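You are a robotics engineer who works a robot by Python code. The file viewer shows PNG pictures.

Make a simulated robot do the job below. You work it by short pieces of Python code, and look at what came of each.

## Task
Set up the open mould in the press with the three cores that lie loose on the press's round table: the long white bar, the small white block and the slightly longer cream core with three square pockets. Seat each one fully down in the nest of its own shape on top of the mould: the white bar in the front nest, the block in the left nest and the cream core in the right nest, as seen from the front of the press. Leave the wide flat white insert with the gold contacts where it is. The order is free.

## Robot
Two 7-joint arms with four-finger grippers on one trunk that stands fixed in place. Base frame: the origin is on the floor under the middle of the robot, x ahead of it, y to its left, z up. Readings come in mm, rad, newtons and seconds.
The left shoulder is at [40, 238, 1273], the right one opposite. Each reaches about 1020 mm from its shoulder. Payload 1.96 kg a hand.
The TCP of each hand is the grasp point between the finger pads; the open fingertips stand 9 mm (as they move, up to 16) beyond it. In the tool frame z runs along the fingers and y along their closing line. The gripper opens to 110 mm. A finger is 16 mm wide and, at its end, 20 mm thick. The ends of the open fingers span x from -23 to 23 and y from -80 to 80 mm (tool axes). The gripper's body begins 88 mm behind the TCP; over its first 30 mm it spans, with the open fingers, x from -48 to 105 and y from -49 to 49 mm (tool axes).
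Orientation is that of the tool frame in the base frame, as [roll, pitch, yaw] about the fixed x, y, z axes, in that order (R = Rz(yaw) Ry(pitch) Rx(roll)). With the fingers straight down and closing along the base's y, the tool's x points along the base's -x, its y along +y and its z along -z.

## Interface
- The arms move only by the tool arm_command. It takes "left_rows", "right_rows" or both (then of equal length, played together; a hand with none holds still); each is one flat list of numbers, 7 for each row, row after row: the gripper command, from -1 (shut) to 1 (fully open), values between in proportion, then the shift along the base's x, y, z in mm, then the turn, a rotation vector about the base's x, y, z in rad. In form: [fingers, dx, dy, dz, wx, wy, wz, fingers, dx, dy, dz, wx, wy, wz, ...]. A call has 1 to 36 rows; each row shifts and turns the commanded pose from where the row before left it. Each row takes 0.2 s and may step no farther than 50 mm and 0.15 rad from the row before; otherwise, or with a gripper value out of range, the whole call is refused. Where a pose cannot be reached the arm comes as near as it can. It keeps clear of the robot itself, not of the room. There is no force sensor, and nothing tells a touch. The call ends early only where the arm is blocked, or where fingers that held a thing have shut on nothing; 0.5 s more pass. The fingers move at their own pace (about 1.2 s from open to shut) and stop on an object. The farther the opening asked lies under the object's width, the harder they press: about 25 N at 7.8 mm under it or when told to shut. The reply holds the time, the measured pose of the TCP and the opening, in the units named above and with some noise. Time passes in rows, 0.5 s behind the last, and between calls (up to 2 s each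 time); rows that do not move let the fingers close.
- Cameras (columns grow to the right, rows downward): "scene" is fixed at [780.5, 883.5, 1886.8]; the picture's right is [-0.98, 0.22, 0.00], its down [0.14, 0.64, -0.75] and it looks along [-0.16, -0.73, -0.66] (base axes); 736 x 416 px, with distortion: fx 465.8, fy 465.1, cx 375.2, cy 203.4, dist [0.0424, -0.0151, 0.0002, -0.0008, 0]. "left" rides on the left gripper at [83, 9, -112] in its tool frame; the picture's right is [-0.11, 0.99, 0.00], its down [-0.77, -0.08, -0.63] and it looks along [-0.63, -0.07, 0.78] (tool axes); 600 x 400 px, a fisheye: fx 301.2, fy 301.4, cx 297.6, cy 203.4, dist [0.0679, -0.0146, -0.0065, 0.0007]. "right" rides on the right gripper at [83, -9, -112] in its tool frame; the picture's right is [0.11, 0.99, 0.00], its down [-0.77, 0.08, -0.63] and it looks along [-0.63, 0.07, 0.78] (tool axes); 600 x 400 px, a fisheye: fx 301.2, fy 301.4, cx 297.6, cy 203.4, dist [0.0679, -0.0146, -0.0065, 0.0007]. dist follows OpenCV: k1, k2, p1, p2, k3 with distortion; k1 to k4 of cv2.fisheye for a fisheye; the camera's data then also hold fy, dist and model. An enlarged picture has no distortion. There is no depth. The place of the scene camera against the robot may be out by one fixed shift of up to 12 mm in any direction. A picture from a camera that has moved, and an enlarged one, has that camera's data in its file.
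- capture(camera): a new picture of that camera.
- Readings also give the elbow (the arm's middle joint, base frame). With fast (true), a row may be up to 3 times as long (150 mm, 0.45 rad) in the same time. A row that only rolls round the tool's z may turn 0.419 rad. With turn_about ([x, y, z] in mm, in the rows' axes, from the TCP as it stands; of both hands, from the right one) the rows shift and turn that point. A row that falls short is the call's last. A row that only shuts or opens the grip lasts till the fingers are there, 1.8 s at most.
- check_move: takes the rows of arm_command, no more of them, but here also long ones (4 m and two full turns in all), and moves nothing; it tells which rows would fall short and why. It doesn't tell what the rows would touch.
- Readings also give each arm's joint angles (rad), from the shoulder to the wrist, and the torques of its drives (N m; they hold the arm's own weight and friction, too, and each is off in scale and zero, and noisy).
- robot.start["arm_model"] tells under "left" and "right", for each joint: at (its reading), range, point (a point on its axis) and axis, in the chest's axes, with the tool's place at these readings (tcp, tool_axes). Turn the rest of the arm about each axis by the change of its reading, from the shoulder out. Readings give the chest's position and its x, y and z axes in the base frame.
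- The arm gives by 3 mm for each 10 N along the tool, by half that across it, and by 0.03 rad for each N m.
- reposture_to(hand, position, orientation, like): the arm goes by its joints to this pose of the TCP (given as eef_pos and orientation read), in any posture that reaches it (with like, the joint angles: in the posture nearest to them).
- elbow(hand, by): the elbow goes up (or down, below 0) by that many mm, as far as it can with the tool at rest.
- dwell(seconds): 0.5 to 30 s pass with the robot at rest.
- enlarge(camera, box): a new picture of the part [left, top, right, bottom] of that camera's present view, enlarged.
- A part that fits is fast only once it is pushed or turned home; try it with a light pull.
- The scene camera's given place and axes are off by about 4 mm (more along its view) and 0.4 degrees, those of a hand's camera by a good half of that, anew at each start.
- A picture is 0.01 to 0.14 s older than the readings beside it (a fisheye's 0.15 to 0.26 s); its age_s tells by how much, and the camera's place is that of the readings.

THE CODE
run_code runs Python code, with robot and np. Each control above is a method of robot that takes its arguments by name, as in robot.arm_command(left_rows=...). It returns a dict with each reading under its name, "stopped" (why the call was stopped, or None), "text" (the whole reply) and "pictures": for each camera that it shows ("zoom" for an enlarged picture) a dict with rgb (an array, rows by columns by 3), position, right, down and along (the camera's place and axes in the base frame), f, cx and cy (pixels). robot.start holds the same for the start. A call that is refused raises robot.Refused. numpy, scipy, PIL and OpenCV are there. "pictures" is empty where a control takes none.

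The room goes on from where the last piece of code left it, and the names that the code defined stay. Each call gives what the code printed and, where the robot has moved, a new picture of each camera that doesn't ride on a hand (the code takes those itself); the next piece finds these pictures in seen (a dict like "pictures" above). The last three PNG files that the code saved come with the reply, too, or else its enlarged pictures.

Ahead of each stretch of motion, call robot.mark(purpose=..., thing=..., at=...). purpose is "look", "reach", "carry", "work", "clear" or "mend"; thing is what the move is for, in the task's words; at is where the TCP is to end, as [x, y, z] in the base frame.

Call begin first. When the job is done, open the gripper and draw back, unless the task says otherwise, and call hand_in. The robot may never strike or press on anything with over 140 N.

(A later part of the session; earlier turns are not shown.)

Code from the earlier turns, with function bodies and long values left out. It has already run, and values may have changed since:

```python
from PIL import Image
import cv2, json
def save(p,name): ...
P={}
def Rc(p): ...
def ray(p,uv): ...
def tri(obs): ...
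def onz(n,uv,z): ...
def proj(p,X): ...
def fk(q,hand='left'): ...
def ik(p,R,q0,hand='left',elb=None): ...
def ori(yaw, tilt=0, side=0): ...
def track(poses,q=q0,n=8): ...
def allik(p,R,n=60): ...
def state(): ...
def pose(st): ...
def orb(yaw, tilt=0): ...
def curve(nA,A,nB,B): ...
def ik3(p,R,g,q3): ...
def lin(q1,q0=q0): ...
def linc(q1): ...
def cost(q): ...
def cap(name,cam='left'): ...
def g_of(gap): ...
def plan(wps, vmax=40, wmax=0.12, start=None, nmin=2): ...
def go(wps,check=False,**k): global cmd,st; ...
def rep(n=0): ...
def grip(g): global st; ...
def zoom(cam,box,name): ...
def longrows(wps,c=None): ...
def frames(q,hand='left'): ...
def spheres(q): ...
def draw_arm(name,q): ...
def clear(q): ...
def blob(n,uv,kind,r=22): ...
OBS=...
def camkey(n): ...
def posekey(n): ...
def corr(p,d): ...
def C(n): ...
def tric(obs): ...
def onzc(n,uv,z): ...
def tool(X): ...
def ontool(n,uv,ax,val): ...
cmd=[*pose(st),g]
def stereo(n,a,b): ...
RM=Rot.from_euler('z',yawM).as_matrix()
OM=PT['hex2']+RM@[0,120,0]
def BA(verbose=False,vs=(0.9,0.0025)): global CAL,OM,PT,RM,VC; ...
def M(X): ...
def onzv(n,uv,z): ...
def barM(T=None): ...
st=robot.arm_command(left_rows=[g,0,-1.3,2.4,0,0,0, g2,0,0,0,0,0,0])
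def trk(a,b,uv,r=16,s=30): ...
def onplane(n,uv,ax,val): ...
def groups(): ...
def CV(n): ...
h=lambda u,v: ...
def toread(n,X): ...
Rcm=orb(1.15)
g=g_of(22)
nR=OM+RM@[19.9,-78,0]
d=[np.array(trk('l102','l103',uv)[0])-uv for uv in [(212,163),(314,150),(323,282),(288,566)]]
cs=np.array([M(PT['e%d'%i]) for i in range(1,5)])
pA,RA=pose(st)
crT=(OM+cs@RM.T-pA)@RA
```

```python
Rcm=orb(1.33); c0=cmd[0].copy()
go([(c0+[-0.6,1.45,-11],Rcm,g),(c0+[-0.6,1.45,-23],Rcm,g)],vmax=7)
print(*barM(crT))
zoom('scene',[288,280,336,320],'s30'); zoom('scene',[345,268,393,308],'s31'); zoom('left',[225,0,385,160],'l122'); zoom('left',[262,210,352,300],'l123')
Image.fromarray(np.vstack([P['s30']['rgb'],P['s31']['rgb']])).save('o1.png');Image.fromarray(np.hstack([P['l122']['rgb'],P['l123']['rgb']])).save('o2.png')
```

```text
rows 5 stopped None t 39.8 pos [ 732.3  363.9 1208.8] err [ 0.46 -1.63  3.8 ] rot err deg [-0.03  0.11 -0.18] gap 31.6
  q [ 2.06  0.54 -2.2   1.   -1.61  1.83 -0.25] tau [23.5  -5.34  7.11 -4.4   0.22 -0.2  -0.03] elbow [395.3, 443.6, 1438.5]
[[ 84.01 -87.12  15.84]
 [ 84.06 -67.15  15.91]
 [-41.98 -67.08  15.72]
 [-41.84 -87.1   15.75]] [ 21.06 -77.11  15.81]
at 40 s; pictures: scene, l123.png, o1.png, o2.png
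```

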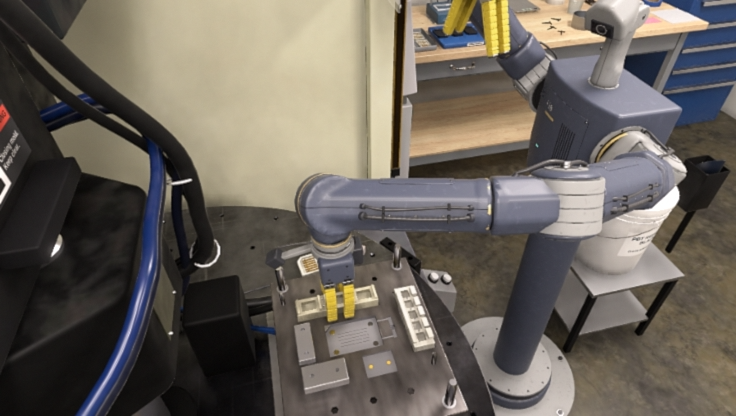

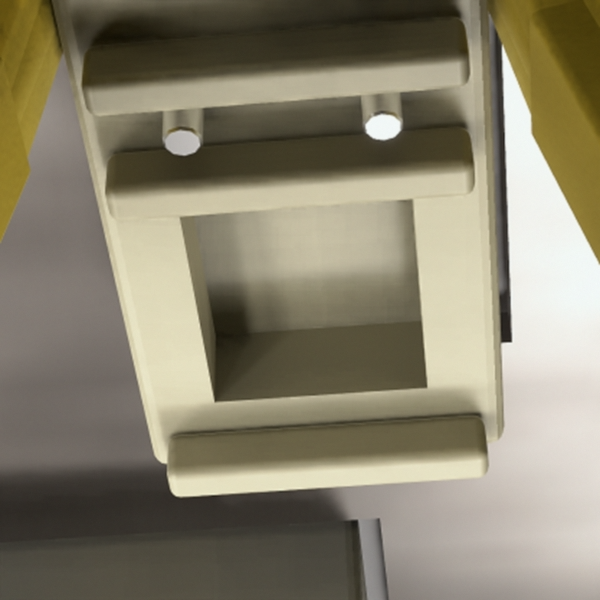

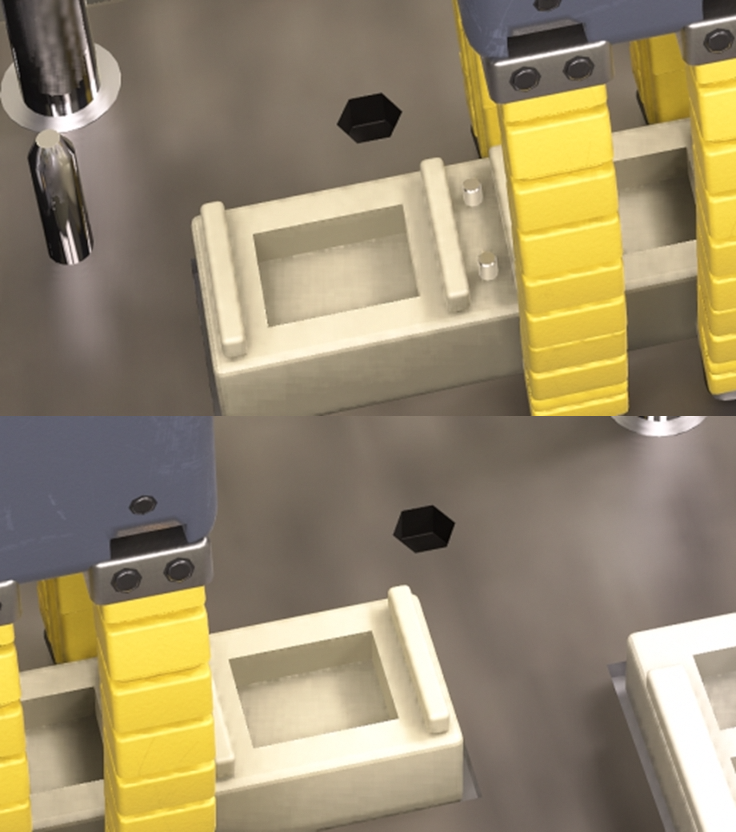

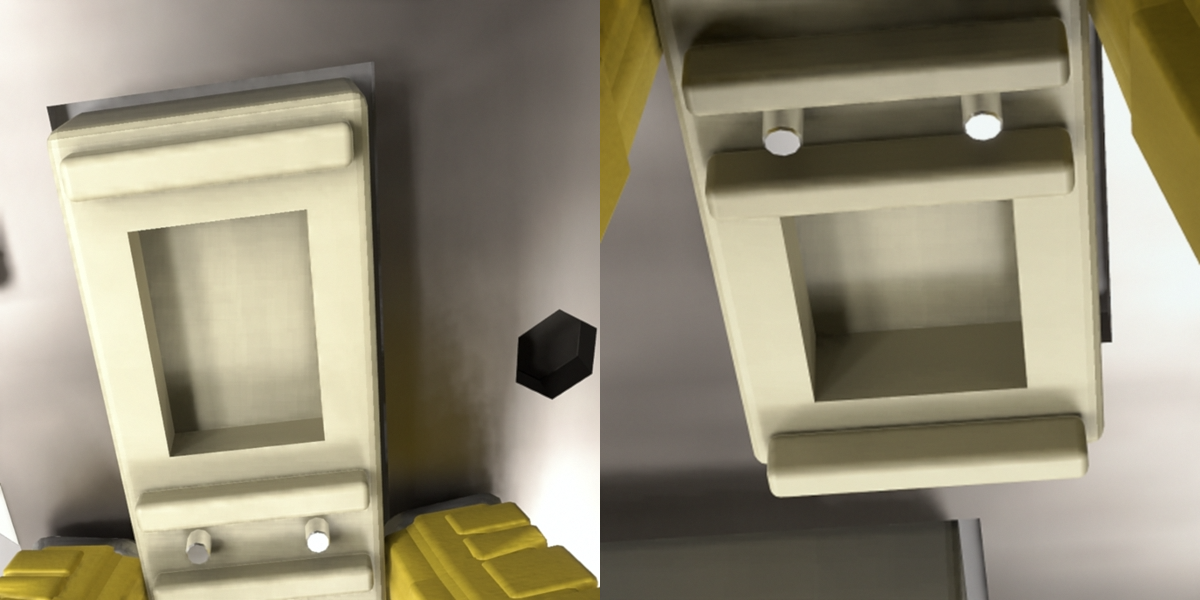

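```python
OBS['R3'].append(('l122',(46,107))); OBS['R4'].append(('l122',(374,60.5))); OBS['hex3']+=[('l122',(556,353.5)),('s30',(369.5,117.5))]; OBS['R1'].append(('l123',(512,342))); OBS['hex1'].append(('s31',(424,113)))
OBS['f1']=[('l122',(307,209.5)),('s30',(253.5,234))]
OBS['f2']=[('l122',(127.5,232)),('s30',(268,326.5))]
OBS['f3']=[('l123',(214,402)),('s31',(401.5,302))]
OBS['f4']=[('l123',(428,387)),('s31',(372.5,215))]
BA()
for k in ['f1','f2','f3','f4']: print(k,M(PT[k]))
for k in ['h1','h2','h3','c1','c2','c5','c6','bk1','bk3','bp1','bp2']: print(k,PT[k])
def triv(obs):
    A=np.zeros((3,3));b=np.zeros(3);rs=[]
    for n,uv in obs:
        o,d=ray(CV(n),uv);Mm=np.eye(3)-np.outer(d,d);A+=Mm;b+=Mm@o;rs.append((o,Mm))
    x=np.linalg.solve(A,b); return x,np.array([np.linalg.norm(Mm@(x-o)) for o,Mm in rs])
a=triv([('l22',(202.5,373)),('l12',(313,324)),('s1',(553,251))]);b=triv([('l22',(307,420)),('l12',(374.5,337)),('s1',(575,205))]); print(a,b)
zb=(a[0][2]+b[0][2])/2
cb=np.array([onzv('l22',uv,zb) for uv in [(171,388),(319,454)]]+[onzv('l22',uv,zb+3) for uv in [(398,263),(247,199)]]); print(cb,cb.mean(0),np.linalg.norm(cb-np.roll(cb,1,0),axis=1),np.degrees(np.arctan2(*((cb[2]+cb[3]-cb[0]-cb[1])[[1,0]]))))
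ins=np.array([onzv('l22',uv,1031) for uv in [(106,139),(345,67)]]); print(ins)
```

```text
res R2 l13 [-1.11  1.28]
  res L1 l11 [ 0.78 -1.34]
  res pin1 s2 [-1.5 -0.7]
  res m4 s22 [-1.93 -0.57]
s [-1.94 -1.27 -3.52] [0.17 0.35 0.25]
l [-1.22  0.4  -0.38] [ 0.01 -0.06  0.03]
r [-0.79  0.33 -2.38] [ 0.   -0.06 -0.24]
 view [ 319.1  376.3 1488.5] [-0.17  0.31 -0.16] [0.04 0.05 0.02]
 view [ 832.3    3.3 1191. ] [-0.64  0.82  0.45] [-0.08  0.02 -0.08]
 view [ 515.   364.5 1436.6] [-0.14  0.71 -0.04] [-0.06 -0.12  0.02]
 view [ 813.3  355.5 1340. ] [ 1.1  -0.76 -1.61] [ 0.15 -0.03  0.1 ]
 view [ 814.4  356.2 1319.8] [-0.2  -0.55 -0.29] [-0.02 -0.03  0.01]
 view [ 709.3  119.2 1391.8] [0.62 0.51 0.11] [-0.03  0.02 -0.08]
 view [ 928.    92.9 1231.8] [-1.64 -0.36 -0.85] [-0.01 -0.03  0.03]
 view [ 597.7  417.2 1375.9] [ 0.12 -0.39  0.51] [-0.09  0.05  0.05]
 view [ 597.6  423.  1354.2] [-0.14  0.21  0.28] [ 0.15  0.11 -0.03]
 view [ 597.5  422.2 1356. ] [ 0.61 -0.37  1.31] [-0.02 -0.08 -0.02]
rms 0.642096510189851 mould 1.2480315132774655 [ 710.16  441.56 1191.1 ]
f1 [ 83.56 -87.82  15.15]
f2 [ 83.63 -67.96  15.37]
f3 [-42.64 -67.8   14.86]
f4 [-42.45 -87.81  14.93]
h1 [ 608.09  106.42 1020.21]
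h2 [ 900.32   11.6  1020.45]
h3 [ 835.91  -85.33 1020.28]
c1 [ 812.77    3.68 1039.96]
c2 [ 812.23   23.02 1039.85]
c5 [ 687.39    0.17 1039.42]
c6 [ 686.45   20.13 1039.07]
bk1 [ 926.41  108.86 1036.39]
bk3 [1035.09  102.35 1036.25]
bp1 [ 658.74   90.01 1044.1 ]
bp2 [ 639.71  101.35 1044.17]
(array([ 644.17,  113.67, 1040.5 ]), array([0.58, 0.47, 0.73])) (array([ 630.53,   91.68, 1041.4 ]), array([0.45, 0.49, 0.19]))
[[ 641.23  121.37 1040.95]
 [ 623.16   90.48 1040.95]
 [ 662.89   66.64 1043.95]
 [ 681.19   98.08 1043.95]] [ 652.12   94.14 1042.45] [46.35 35.79 46.42 36.38] -30.598395366704363
[[ 698.43  128.5  1031.  ]
 [ 707.92   69.51 1031.  ]]
at 40 s; pictures: none, as the robot has not moved
```

```python
bc=cb.mean(0); g=g_of(47); Rk=orb(-30.6)
W=[(cmd[0]+[-1,-3,52],Rcm,g),((700,240,1275),orb(-10),g),((660,120,1190),orb(-26),g),((bc[0]-0.5,bc[1]+1,1082),Rk,g)]
X,RR=go(W,check=True,start=[cmd[0],cmd[1],g])
q=np.array(st['left_joint angles']); o=[]
for x,r in zip(list(X)+[X[-1]-[0,0,42]],list(RR)+[RR[-1]]):
    q,_,_=ik(x,r.as_matrix(),q); o.append(min(clear(q).values()))
print(o,q); print(X[:5])
if min(o)>20:
    robot.mark(purpose='clear',thing='cream core',at=W[0][0].tolist())
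    grip(g)
    robot.mark(purpose='reach',thing='small white block',at=[float(bc[0]),float(bc[1]),1041])
    go(W); zoom('left',[180,20,420,260],'l130')
    Image.fromarray(P['l130']['rgb']).resize((1200,1200),Image.LANCZOS).save('l130.png'); zoom('scene',[280,240,460,360],'s32')
```

```text
15 every row is in reach
[161, 172, 196, 210, 215, 219, 222, 222, 208, 191, 171, 151, 127, 104, 88, 82, 50] [ 1.84  0.34 -2.04  1.48 -1.69  1.46  0.07]
[[ 731.84  365.53 1205.  ]
 [ 731.79  365.38 1217.87]
 [ 731.39  364.19 1244.45]
 [ 729.53  357.48 1261.2 ]
 [ 722.34  327.68 1268.5 ]]
rows 1 stopped None t 41.5 pos [ 732.6  364.1 1209.4] err [ 0.76 -1.43  4.4 ] rot err deg [-0.03 -0.06 -0.07] gap 49.7
  q [ 2.05  0.54 -2.2   1.   -1.61  1.83 -0.24] tau [22.37 -3.95  5.98 -4.65 -0.1   0.14 -0.13] elbow [395.3, 443.6, 1438.5]
rows 15 stopped stopped in row 1 (left hand): the held thing left the tool; the commanded pose is now the measured one t 41.8 pos [ 733.1  364.5 1209.2] err [ 81.48 269.36 127.2 ] rot err deg [-0.02  0.06 31.86] gap 48.2
  q [ 2.06  0.54 -2.2   1.   -1.61  1.83 -0.24] tau [27.07 -5.16  7.59 -6.02  0.11  0.   -0.12] elbow [395.3, 443.6, 1438.5]
at 42 s; pictures: scene, l130.png, s32.png
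```

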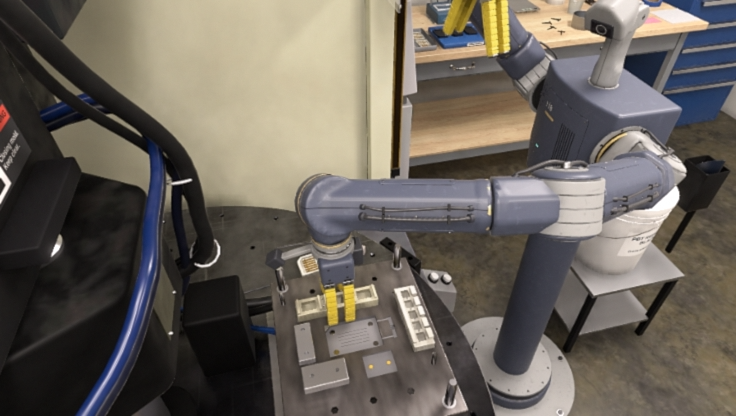

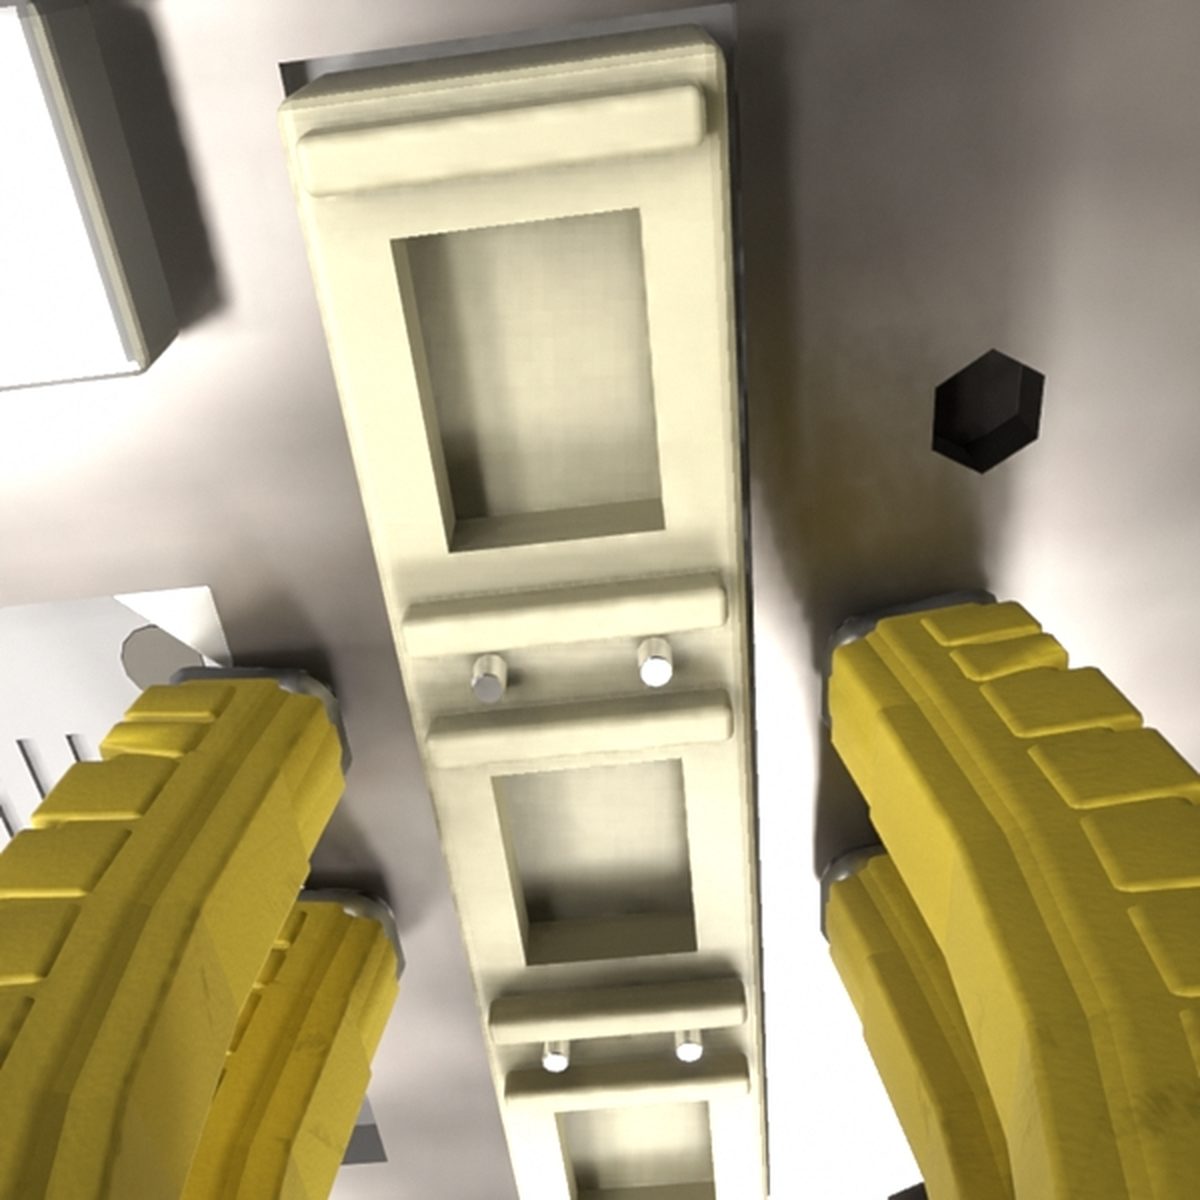

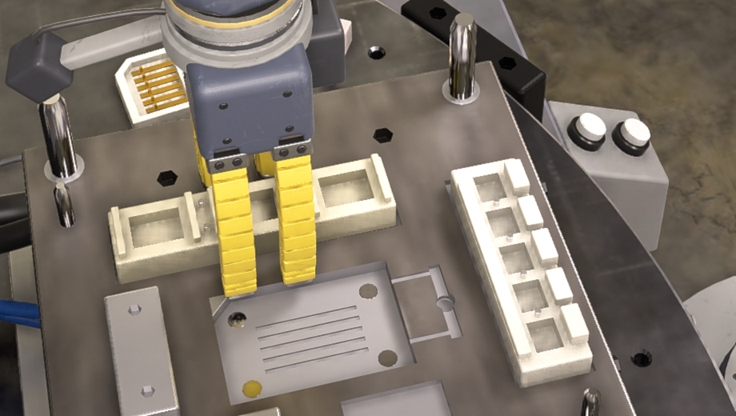

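```python
cmd=[*pose(st),g]
_go=go
def go(wps,check=False,**k):
    global cmd
    r=_go(wps,check=check,**k)
    if not check and st['stopped']: cmd=[*pose(st),cmd[2]]
    return r
W[0]=(cmd[0]+[-1,-3,48],Rcm,g)
robot.mark(purpose='reach',thing='small white block',at=[float(bc[0]),float(bc[1]),1043])
go(W); zoom('left',[180,20,420,260],'l130')
Image.fromarray(P['l130']['rgb']).resize((1200,1200),Image.LANCZOS).save('l130.png'); zoom('scene',[280,240,460,360],'s32'); print(clear(np.array(st['left_joint angles'])))
```

```text
rows 15 stopped None t 45.2 pos [ 652.2   94.  1080.3] err [ 0.58 -1.14 -1.7 ] rot err deg [ 0.05 -0.1   0.  ] gap 48.2
  q [ 1.89  0.35 -2.01  1.48 -1.67  1.53  0.04] tau [26.67 -1.31  9.58 -3.96 -0.12 -0.16 -0.06] elbow [447.5, 357.6, 1394.6]
{'FR': 80, 'BR': 193, 'FL': 233, 'BL': 370, 'mould': 135}
at 45 s; pictures: scene, l130.png, s32.png
```

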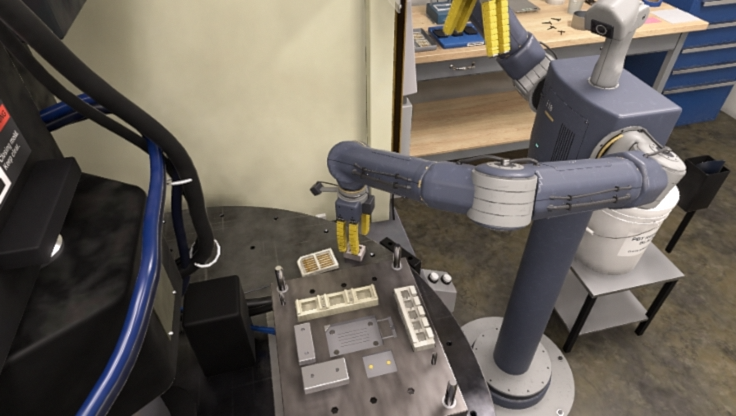

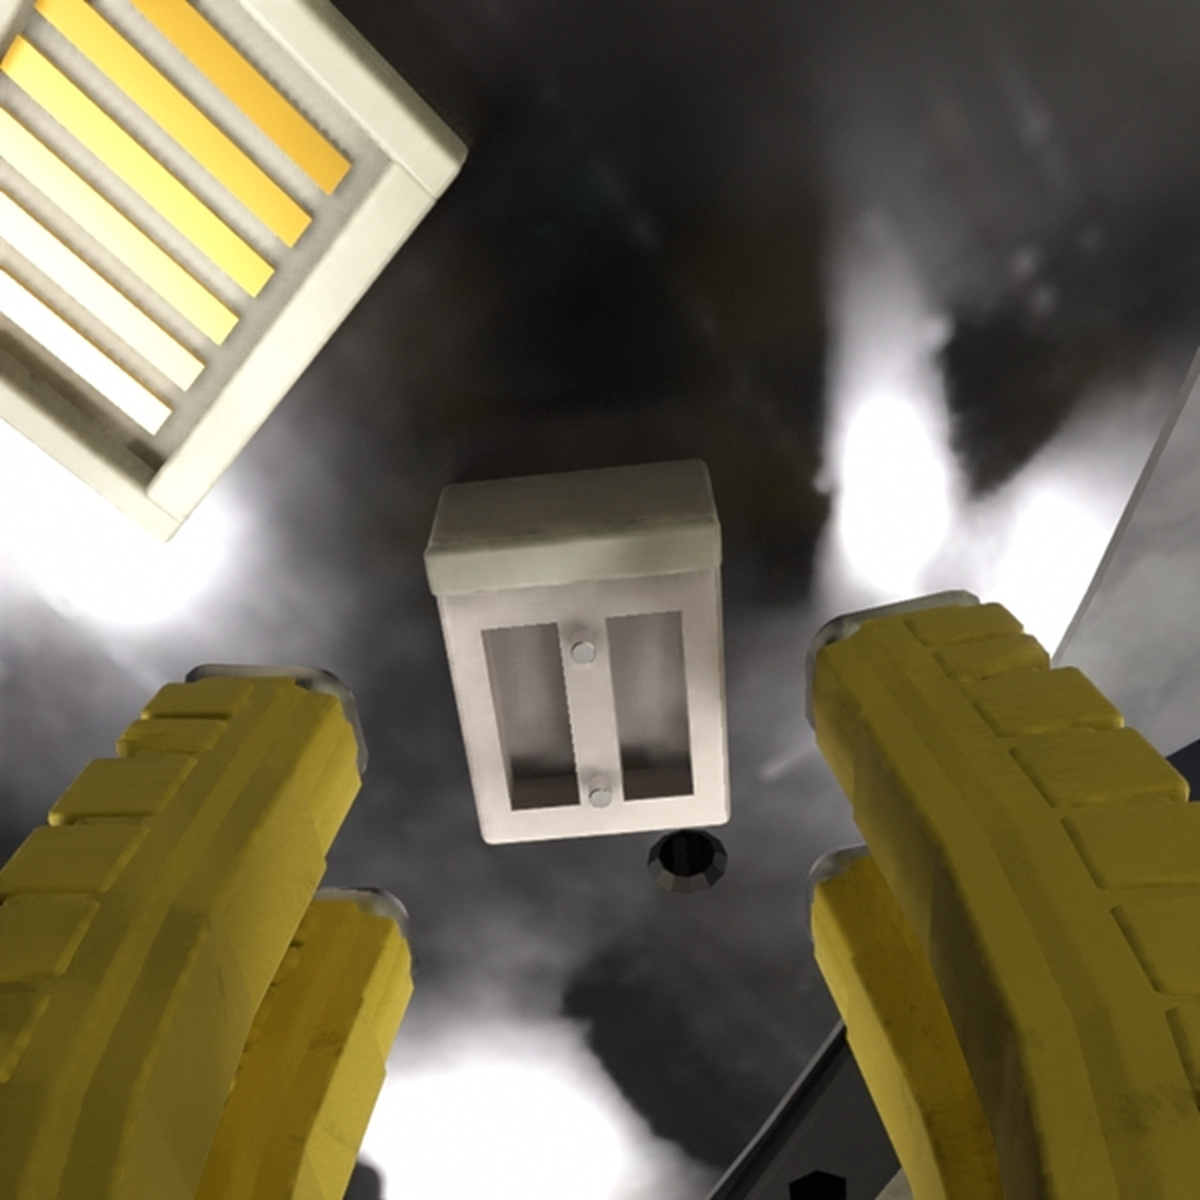

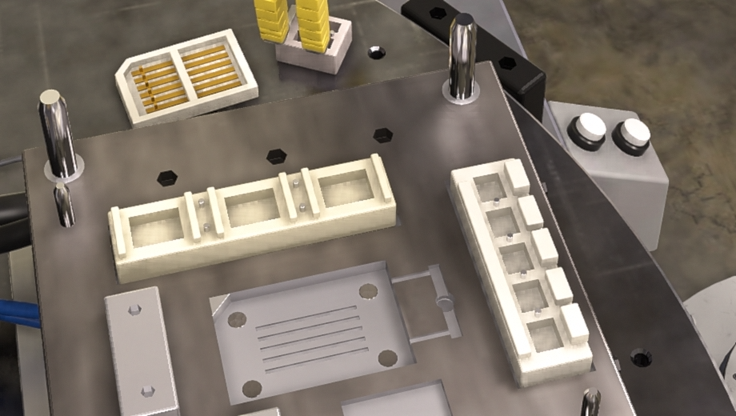

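```python
OBS['bp1'].append(('l130',h(583,652))); OBS['bp2'].append(('l130',h(600.5,798))); OBS['h1'].append(('l130',h(688,860)))
OBS['g1']=[('l130',h(481,630)),('l22',(247,258.5)),('l12',(313,256))]
OBS['g2']=[('l130',h(682,610)),('l22',(354,304)),('l12',(374,269))]
OBS['g3']=[('l130',h(694,795)),('l22',(307,420)),('l12',(374.5,337)),('s1',(575,205))]
OBS['g4']=[('l130',h(511,811)),('l22',(202.5,373)),('l12',(313,324)),('s1',(553,251))]
BA()
for k in ['g1','g2','g3','g4','h1']: print(k,PT[k])
zb=np.mean([PT['g%d'%i][2] for i in range(1,5)]); zt=PT['h1'][2]
pt,Rt=pose(st)
cb=np.array([onzv('l130',h(484,846),zb),onzv('l130',h(732,825),zb),onzv('l130',h(707,457),zt+1),onzv('l130',h(440,485),zt+1)])
pk=np.array([onzv('l130',OBS['g%d'%i][0][1],zb) for i in range(1,5)])
print(tool(toread('l130',cb)),tool(toread('l130',cb)).mean(0),toread('l130',cb).mean(0)); print(tool(toread('l130',pk)),tool(toread('l130',pk)).mean(0))
print('insert',tool(toread('l130',np.array([onzv('l130',h(168,544),1031.5),onzv('l130',h(462,170),1031.5)]))))
print('table',toread('l130',PT['h1']))
```

```text
res R2 l13 [-1.11  1.3 ]
  res L1 l11 [ 0.79 -1.4 ]
  res pin1 s2 [-1.53 -0.73]
  res m3 s22 [-1.34 -0.7 ]
  res m4 s22 [-1.99 -0.58]
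  res g4 s1 [ 1.56 -2.17]
s [-2.23 -1.04 -3.79] [0.18 0.37 0.24]
l [-1.18  0.32 -0.27] [ 0.   -0.06  0.02]
r [-0.77  0.11 -2.36] [-0.   -0.07 -0.25]
 view [ 319.1  376.3 1488.5] [-0.17  0.22 -0.24] [0.04 0.05 0.02]
 view [ 832.3    3.3 1191. ] [-0.51  0.83  0.4 ] [-0.08  0.03 -0.08]
 view [ 515.   364.5 1436.6] [-0.    0.62  0.07] [-0.05 -0.15 -0.02]
 view [ 813.3  355.5 1340. ] [ 1.09 -0.82 -1.69] [ 0.16 -0.02  0.12]
 view [ 814.4  356.2 1319.8] [-0.18 -0.61 -0.37] [-0.02 -0.03  0.01]
 view [ 717.7   42.6 1193.3] [-0.3   0.19  0.2 ] [-0.05 -0.01  0.  ]
 view [ 709.3  119.2 1391.8] [0.68 0.5  0.05] [-0.03  0.04 -0.08]
 view [ 928.    92.9 1231.8] [-1.53 -0.36 -0.89] [-0.01 -0.02  0.03]
 view [ 597.7  417.2 1375.9] [ 0.1  -0.37  0.52] [-0.08  0.05  0.06]
 view [ 597.6  423.  1354.2] [-0.16  0.23  0.3 ] [ 0.16  0.11 -0.03]
 view [ 597.5  422.2 1356. ] [ 0.6  -0.35  1.32] [-0.01 -0.08 -0.02]
rms 0.6684386313537346 mould 1.2410701032257403 [ 710.2   441.5  1190.95]
g1 [ 667.74   99.63 1041.  ]
g2 [ 654.63   77.27 1040.98]
g3 [ 630.66   91.65 1041.13]
g4 [ 643.96  113.78 1041.14]
h1 [ 608.13  106.24 1019.9 ]
[[-22.58 -17.29  39.31]
 [-22.74  18.65  39.24]
 [ 22.9   18.8   59.41]
 [ 23.04 -17.27  59.48]] [ 0.16  0.72 49.36] [ 652.05   93.34 1030.94]
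[[ 10.98 -12.27  39.3 ]
 [ 10.95  13.59  39.25]
 [-17.07  13.53  39.25]
 [-16.98 -12.5   39.3 ]] [-3.03  0.59 39.28]
insert [[ 22.9  -52.41  48.94]
 [ 60.7   -6.94  48.86]]
table [ 608.27  105.71 1019.82]
at 45 s; pictures: none, as the robot has not moved
```

```python
tp=cmd[0]+Rt@[0.15,0.9,0]; tp[2]=1043.3
go([(tp,Rk,g)],vmax=18)
g=g_of(24); grip(g)
zoom('left',[180,60,420,300],'l131')
nL=OM+RM@[-25.1,53,0]; print(nL,[M(PT[k]) for k in ['L1','L2','L3','L4','dLf','dLb']])
robot.mark(purpose='carry',thing='small white block',at=[float(nL[0]),float(nL[1]),1213])
go([(tp+[1,2,45],Rk,g)],vmax=20)
zoom('left',[180,60,420,300],'l132'); zoom('scene',[290,205,400,280],'s33')
```

```text
rows 3 stopped None t 46.3 pos [ 650.6   95.7 1042.9] err [-0.69  1.41 -0.4 ] rot err deg [ 0.11  0.   -0.11] gap 48.2
  q [ 1.85  0.34 -2.04  1.49 -1.69  1.46  0.07] tau [27.33 -0.94  9.76 -3.59  0.01 -0.14 -0.06] elbow [457.9, 357.5, 1376.1]
rows 1 stopped None t 47.2 pos [ 650.9   94.1 1044.4] err [-0.39 -0.19  1.1 ] rot err deg [ 0.05 -0.1  -0.11] gap 33.1
  q [ 1.85  0.34 -2.04  1.49 -1.69  1.46  0.07] tau [24.75 -0.72  9.   -3.67 -0.11 -0.28 -0.08] elbow [455.3, 359.5, 1377.8]
[ 683.96  493.94 1190.95] [array([-50.27,  33.19,   0.36]), array([-50.01,  73.11,   0.22]), array([-0.3 , 73.17,  0.36]), array([-0.18, 33.13,  0.46]), array([-40.15,  53.12,  -3.57]), array([-10.07,  53.14,  -3.57])]
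rows 4 stopped None t 48.4 pos [ 650.7   97.  1087. ] err [-1.59  0.71 -1.3 ] rot err deg [ 0.11  0.   -0.11] gap 32.7
  q [ 1.91  0.35 -2.03  1.49 -1.66  1.52  0.03] tau [26.65 -1.27  9.95 -4.28  0.07  0.04 -0.13] elbow [446.0, 360.5, 1401.9]
at 48 s; pictures: scene, l131.png, l132.png, s33.png
```

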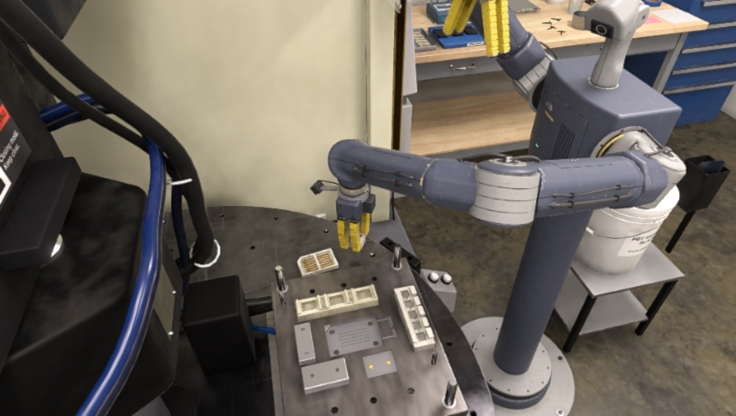

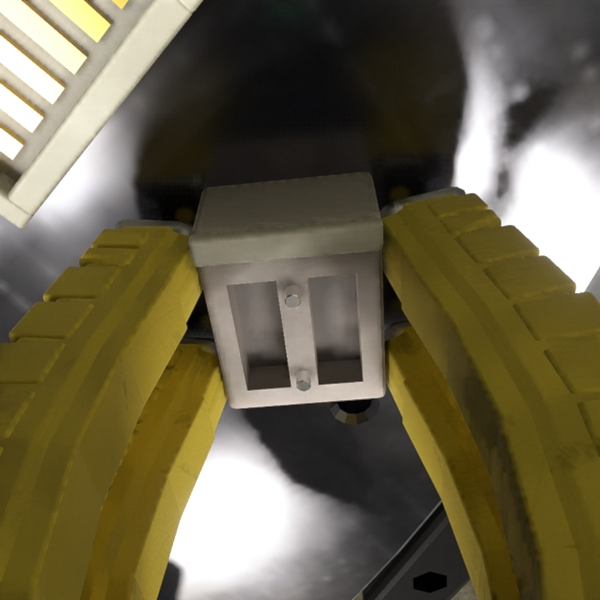

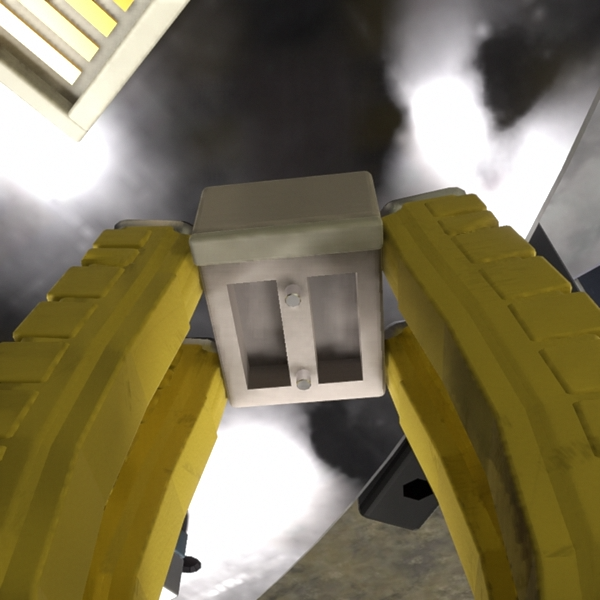

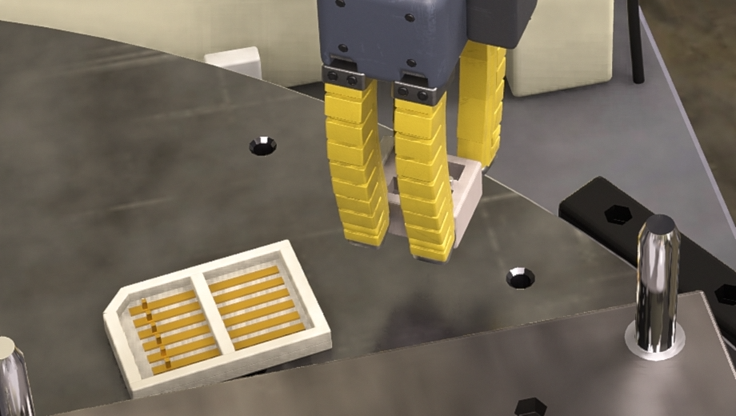

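```python
Rl=orb(1.3)
W=[((663,125,1200),orb(-24),g),((686,255,1282),orb(-10),g),((685,455,1275),orb(0.5),g),((nL[0]+0.5,nL[1],1230),Rl,g)]
go(W,check=True,vmax=38); go(W,vmax=38)
cap('l140'); zoom('left',[180,60,420,300],'l141'); zoom('scene',[340,330,420,390],'s34')
Image.fromarray(P['l141']['rgb']).resize((1200,1200),Image.LANCZOS).save('l141.png')
```

```text
17 every row is in reach
rows 17 stopped None t 52.1 pos [ 684.1  494.  1229.6] err [-0.36  0.06 -0.4 ] rot err deg [-0.09 -0.   -0.33] gap 32.7
  q [ 2.12  0.76 -2.16  1.04 -1.78  1.96 -0.45] tau [24.24 -9.08  8.43 -4.63  0.06 -0.06 -0.04] elbow [340.7, 524.4, 1433.0]
at 52 s; pictures: scene, l140.png, s34.png, l141.png
```

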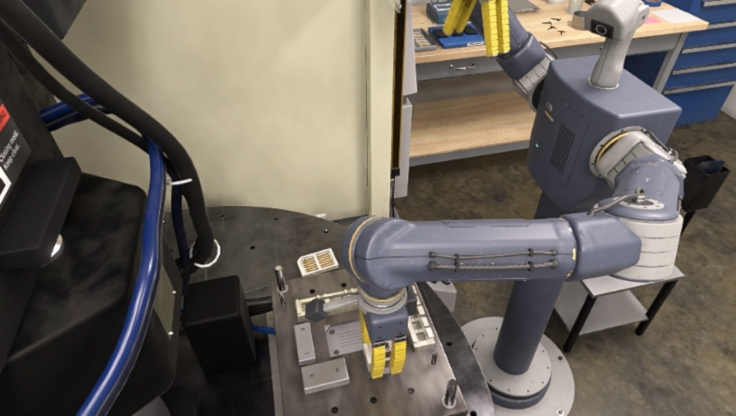

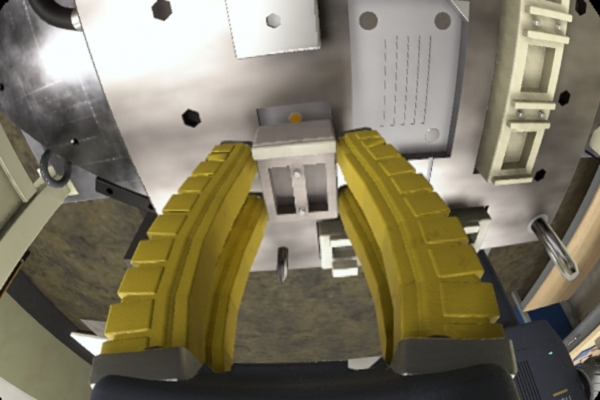

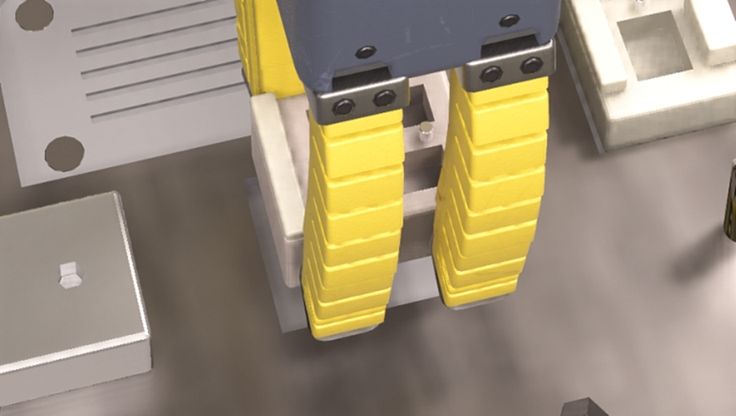

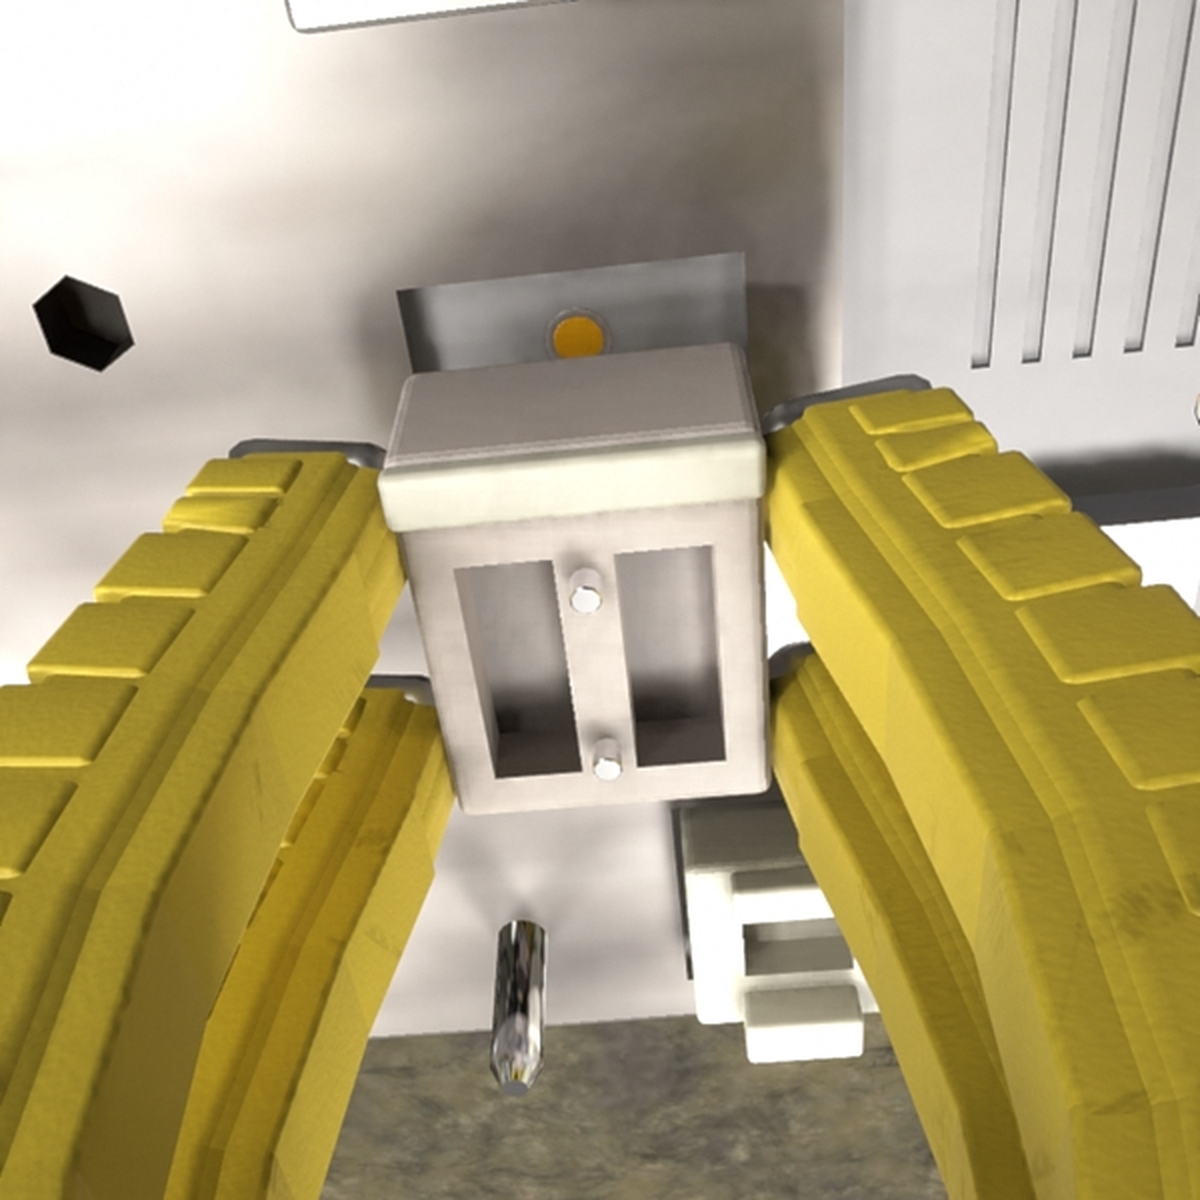

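```python
zoom('left',[490,80,600,190],'l142')
def dark(n,uv,r=45):
    im=P[n]['rgb'].astype(float).mean(2); u,v=int(uv[0]),int(uv[1]); x0,y0=max(0,u-r),max(0,v-r); w=im[y0:v+r,x0:u+r]
    m=(w<0.5*np.median(w)).astype(np.uint8); n_,lab,stt,cen=cv2.connectedComponentsWithStats(m); i=1+stt[1:,4].argmax(); return (cen[i][0]+x0,cen[i][1]+y0)
for k in ['hex1','hex2']:
    uv=proj(C('l142'),PT[k])[0]; u=dark('l142',uv); print(k,uv,u); OBS[k].append(('l142',u))
OBS['L3'].append(('l141',h(397,290))); OBS['L4'].append(('l141',h(745,251))); OBS['dLb'].append(('l141',h(579,338))); OBS['F2'].append(('l141',h(687,979)))
OBS['hex5']=[('l141',h(83.5,323.5)),('l114',(94.5,540)),('l1',(495,358))]
OBS['p2']=[('l141',h(608,768)),('s34',(425.5,127.5))]
BA()
print(M(PT['p2']),M(PT['hex5']))
zb=PT['p2'][2]-(PT['bp2'][2]-np.mean([PT['g%d'%i][2] for i in range(1,5)]))
pk=np.array([M(onzv('l141',h(*uv),zb)) for uv in [(455,569),(712,545),(726,760),(496,779)]]); print(pk,pk.mean(0)+[3.1,-0.1,0])
print(M(onzv('l141',h(402,377),zb-20.2)),M(onzv('l141',h(743,341),zb-20.2)),M(onzv('l141',h(461,815),zb)),M(onzv('l141',h(770,791),zb)))
print([M(PT[k]) for k in ['L1','L2','L3','L4']])
pA,RA=pose(st); blT=(OM+pk@RM.T-pA)@RA
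```

```text
hex1 [196.13 463.12] (np.float64(192.27481542247745), np.float64(462.60459392945035))
hex2 [352.6  205.62] (np.float64(347.0839357429719), np.float64(204.3008032128514))
  res R2 l13 [-1.08  1.3 ]
  res R4 l83 [ 0.82 -1.27]
  res L1 l11 [ 0.8  -1.39]
  res pin1 s2 [-1.5  -0.69]
  res m4 s22 [-1.96 -0.57]
  res f3 s31 [-0.4   1.46]
  res g4 s1 [ 1.55 -2.22]
  res hex5 l141 [107.04 182.84]
  res hex5 l114 [-1.29 -0.83]
  res hex5 l1 [ -0.36 -39.06]
  res p2 l141 [-1.5  -1.67]
  res p2 s34 [ 0.79 -4.86]
s [-2.45 -1.6  -4.18] [0.15 0.39 0.26]
l [-1.09  0.35 -0.3 ] [-0.01 -0.06  0.05]
r [-0.63 -0.07 -2.58] [-0.01 -0.08 -0.22]
 view [ 319.1  376.3 1488.5] [-0.09  0.17 -0.3 ] [0.05 0.03 0.03]
 view [ 832.3    3.3 1191. ] [-0.56  0.77  0.49] [-0.07  0.02 -0.08]
 view [ 515.   364.5 1436.6] [-0.07  0.63  0.01] [-0.05 -0.17 -0.02]
 view [ 813.3  355.5 1340. ] [ 0.93 -0.86 -1.84] [ 0.15 -0.03  0.17]
 view [ 814.4  356.2 1319.8] [-0.26 -0.65 -0.44] [-0.01 -0.04  0.02]
 view [ 717.7   42.6 1193.3] [-0.35  0.15  0.25] [-0.05 -0.02  0.  ]
 view [ 765.1  487.8 1341.9] [0.51 0.12 0.23] [-0.05  0.12 -0.05]
 view [ 709.3  119.2 1391.8] [0.67 0.55 0.04] [-0.01  0.02 -0.08]
 view [ 928.    92.9 1231.8] [-1.5  -0.43 -0.82] [ 0.   -0.03  0.04]
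 view [ 597.7  417.2 1375.9] [ 0.03 -0.35  0.45] [-0.08  0.04  0.05]
 view [ 597.6  423.  1354.2] [-0.23  0.28  0.23] [ 0.16  0.1  -0.03]
 view [ 597.5  422.2 1356. ] [ 0.52 -0.32  1.25] [-0.01 -0.09 -0.02]
rms 12.867545455683809 mould 1.2150508857275835 [ 710.28  441.51 1190.93]
[-38.81  53.64  41.63] [-46.41  94.06  12.66]
[[-14.45  66.    38.6 ]
 [-14.5   40.69  38.6 ]
 [-42.23  40.53  38.6 ]
 [-42.16  66.14  38.6 ]] [-25.23  53.24  38.6 ]
[-2.93 71.12 18.4 ] [-2.91 35.38 18.4 ] [-47.12  70.92  38.6 ] [-47.38  35.82  38.6 ]
[array([-50.31,  33.24,   0.43]), array([-49.99,  73.21,   0.29]), array([-0.26, 73.23,  0.44]), array([-0.18, 33.26,  0.5 ])]
at 52 s; pictures: l142.png
```

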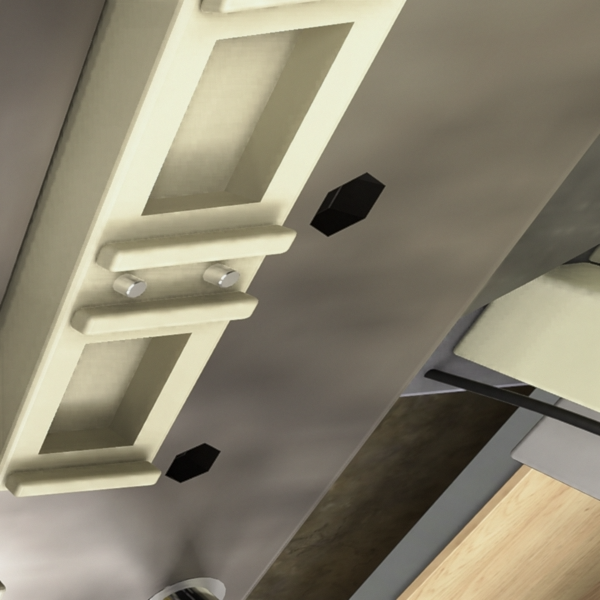

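```python
OBS['hex5']=[('l141',h(83.5,323.5)),('l1',(495,358))]; del OBS['p2']
BA(); print(M(PT['hex5']))
print(triv([('l141',h(608,768)),('s34',(425.5,127.5))]),M(triv([('l141',h(608,768)),('s34',(425.5,127.5))])[0]))
g4=np.array([PT['g%d'%i] for i in range(1,5)]); print('true',np.linalg.norm(g4-np.roll(g4,1,0),axis=1))
for z in [34,35,36,37,38]:
    pk=np.array([M(onzv('l141',h(*uv),OM[2]+z)) for uv in [(455,569),(712,545),(726,760),(496,779)]]); print(z,pk.mean(0)+[3.1,-0.1,0],np.linalg.norm(pk-np.roll(pk,1,0),axis=1))
zoom('scene',[355,335,403,380],'s35')
Image.fromarray(P['s35']['rgb']).resize((1472,832),Image.LANCZOS).save('s35.png')
```

```text
res R2 l13 [-1.12  1.31]
  res L1 l11 [ 0.84 -1.41]
  res pin1 s2 [-1.49 -0.77]
  res m3 s22 [-1.37 -0.71]
  res m4 s22 [-2.02 -0.58]
  res g4 s1 [ 1.56 -2.17]
s [-2.09 -0.65 -4.28] [0.21 0.36 0.24]
l [-1.02  0.4  -0.29] [ 0.01 -0.06  0.  ]
r [-0.77  0.08 -2.6 ] [ 0.01 -0.08 -0.27]
 view [ 319.1  376.3 1488.5] [-0.1   0.08 -0.32] [0.05 0.03 0.02]
 view [ 832.3    3.3 1191. ] [-0.49  0.76  0.38] [-0.07  0.03 -0.08]
 view [ 515.   364.5 1436.6] [-0.15  0.69  0.04] [-0.06 -0.13 -0.01]
 view [ 813.3  355.5 1340. ] [ 0.8  -0.94 -1.62] [ 0.15 -0.    0.14]
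 view [ 814.4  356.2 1319.8] [-0.38 -0.72 -0.31] [-0.02 -0.04  0.02]
 view [ 717.7   42.6 1193.3] [-0.31  0.09  0.18] [-0.04 -0.01  0.  ]
 view [ 765.1  487.8 1341.9] [ 0.86  0.49 -0.04] [ 0.01 -0.03 -0.08]
 view [ 709.3  119.2 1391.8] [0.53 0.43 0.03] [-0.04  0.05 -0.07]
 view [ 928.    92.9 1231.8] [-1.61 -0.47 -0.87] [-0.01 -0.02  0.04]
 view [ 597.7  417.2 1375.9] [ 0.05 -0.33  0.56] [-0.08  0.06  0.06]
 view [ 597.6  423.  1354.2] [-0.21  0.27  0.35] [ 0.16  0.12 -0.02]
 view [ 597.5  422.2 1356. ] [ 0.55 -0.31  1.38] [-0.01 -0.08 -0.01]
rms 0.6632795405334565 mould 1.2501950931691659 [ 710.16  441.53 1190.78]
[ -0.28 110.38   0.35]
(array([ 670.01,  494.57, 1232.04]), array([0.9, 0.9])) [-38.98  53.9   41.25]
true [27.69 25.94 27.98 25.83]
34 [-28.85  53.54  34.  ] [28.93 26.46 28.93 26.76]
35 [-28.11  53.47  35.  ] [28.68 26.23 28.69 26.53]
36 [-27.37  53.4   36.  ] [28.44 26.01 28.44 26.3 ]
37 [-26.63  53.33  37.  ] [28.19 25.79 28.19 26.08]
38 [-25.89  53.26  38.  ] [27.95 25.56 27.95 25.85]
at 52 s; pictures: s35.png
```

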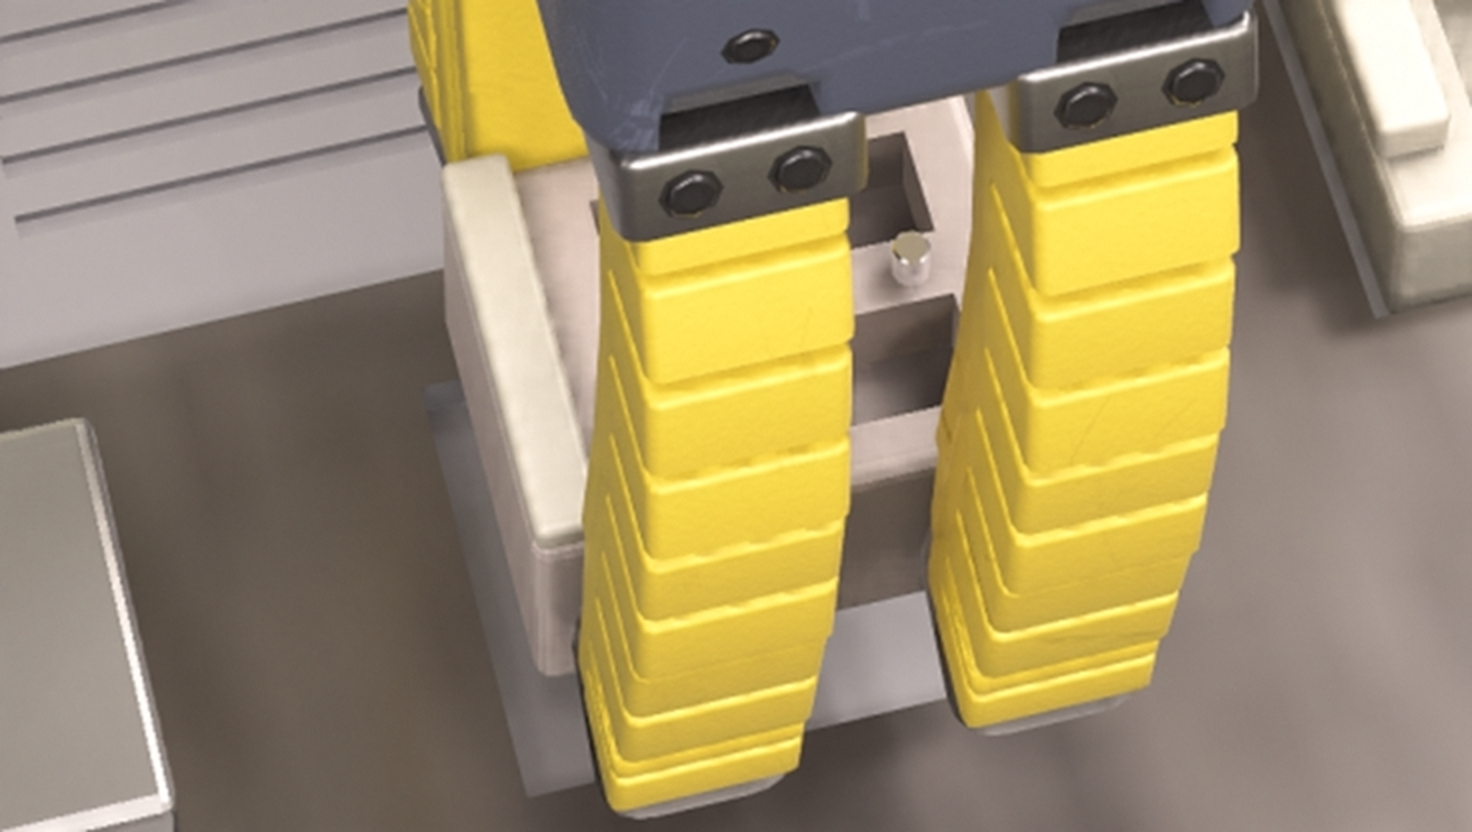

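```python
OBS['q1']=[('l141',h(726,760)),('s35',h(904,132))]
OBS['q2']=[('l141',h(639,768)),('s35',h(936,230))]
OBS['q3']=[('l141',h(583,772)),('s35',h(954,294))]
OBS['q4']=[('l141',h(712,545)),('s35',h(589,202))]
OBS['L3'].append(('s35',h(528,798))); OBS['L4'].append(('s35',h(423,386)))
BA()
for k in ['q1','q2','q3','q4','L3','L4']: print(k,M(PT[k]))
zb=np.mean([PT['q%d'%i][2] for i in range(1,5)])
pk=np.array([M(onzv('l141',h(*uv),zb)) for uv in [(455,569),(712,545),(726,760),(496,779)]]); print(pk,pk.mean(0)+[3.1,-0.1,0])
print(M(onzv('l141',h(402,377),zb-20.2)),M(onzv('l141',h(743,341),zb-20.2)),M(onzv('l141',h(461,815),zb)),M(onzv('l141',h(770,791),zb)))
pA,RA=pose(st); blT=(OM+pk@RM.T-pA)@RA
```

```text
res dLb l141 [1.65 1.29]
  res F2 l141 [1.1  2.25]
  res R2 l13 [-1.07  1.27]
  res L1 l11 [ 0.81 -1.37]
  res L4 l141 [3.33 0.82]
  res pin1 s2 [-1.58 -0.56]
  res m1 s21 [-1.52 -0.06]
  res m4 s22 [-1.97 -0.58]
  res f3 s31 [-0.43  1.71]
  res g4 s1 [ 1.59 -2.34]
  res hex5 l1 [-1.91 -0.43]
s [-2.91 -3.16 -3.25] [0.05 0.41 0.3 ]
l [-1.37  0.19 -0.05] [-0.04 -0.06  0.11]
r [-0.55 -0.26 -2.25] [-0.03 -0.07 -0.16]
 view [ 319.1  376.3 1488.5] [-0.11  0.47 -0.05] [0.04 0.05 0.04]
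 view [ 832.3    3.3 1191. ] [-0.63  0.75  0.59] [-0.07  0.02 -0.08]
 view [ 515.   364.5 1436.6] [0.24 0.43 0.01] [-0.06 -0.24 -0.04]
 view [ 813.3  355.5 1340. ] [ 1.48 -0.57 -2.19] [ 0.21 -0.06  0.11]
 view [ 814.4  356.2 1319.8] [ 0.14 -0.51 -0.75] [ 0.01 -0.03  0.01]
 view [ 717.7   42.6 1193.3] [-0.39  0.26  0.32] [-0.05 -0.03 -0.  ]
 view [ 765.1  487.8 1341.9] [-0.95 -0.77  0.94] [-0.14  0.6   0.17]
 view [ 709.3  119.2 1391.8] [0.98 0.81 0.05] [ 0.03 -0.02 -0.1 ]
 view [ 928.    92.9 1231.8] [-1.26 -0.21 -0.78] [ 0.01 -0.05  0.02]
 view [ 597.7  417.2 1375.9] [ 0.05 -0.43  0.22] [-0.09  0.03  0.03]
 view [ 597.6  423.  1354.2] [-0.24  0.22 -0.03] [ 0.16  0.1  -0.05]
 view [ 597.5  422.2 1356. ] [ 0.52 -0.38  1.  ] [-0.02 -0.1  -0.04]
rms 0.7869331619900019 mould 1.1675426678478917 [ 710.48  441.39 1191.05]
q1 [-41.63  41.32  38.  ]
q2 [-41.82  50.93  37.73]
q3 [-41.68  57.14  37.68]
q4 [-13.68  41.54  38.55]
L3 [-0.22 73.05  0.58]
L4 [-0.2  33.1   0.65]
[[-14.08  66.5   37.99]
 [-14.23  41.38  37.99]
 [-41.86  41.16  37.99]
 [-41.63  66.59  37.99]] [-24.85  53.81  37.99]
[-2.76 71.43 17.79] [-2.81 35.92 17.79] [-46.54  71.32  37.99] [-47.02  36.45  37.99]
at 52 s; pictures: none, as the robot has not moved
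```

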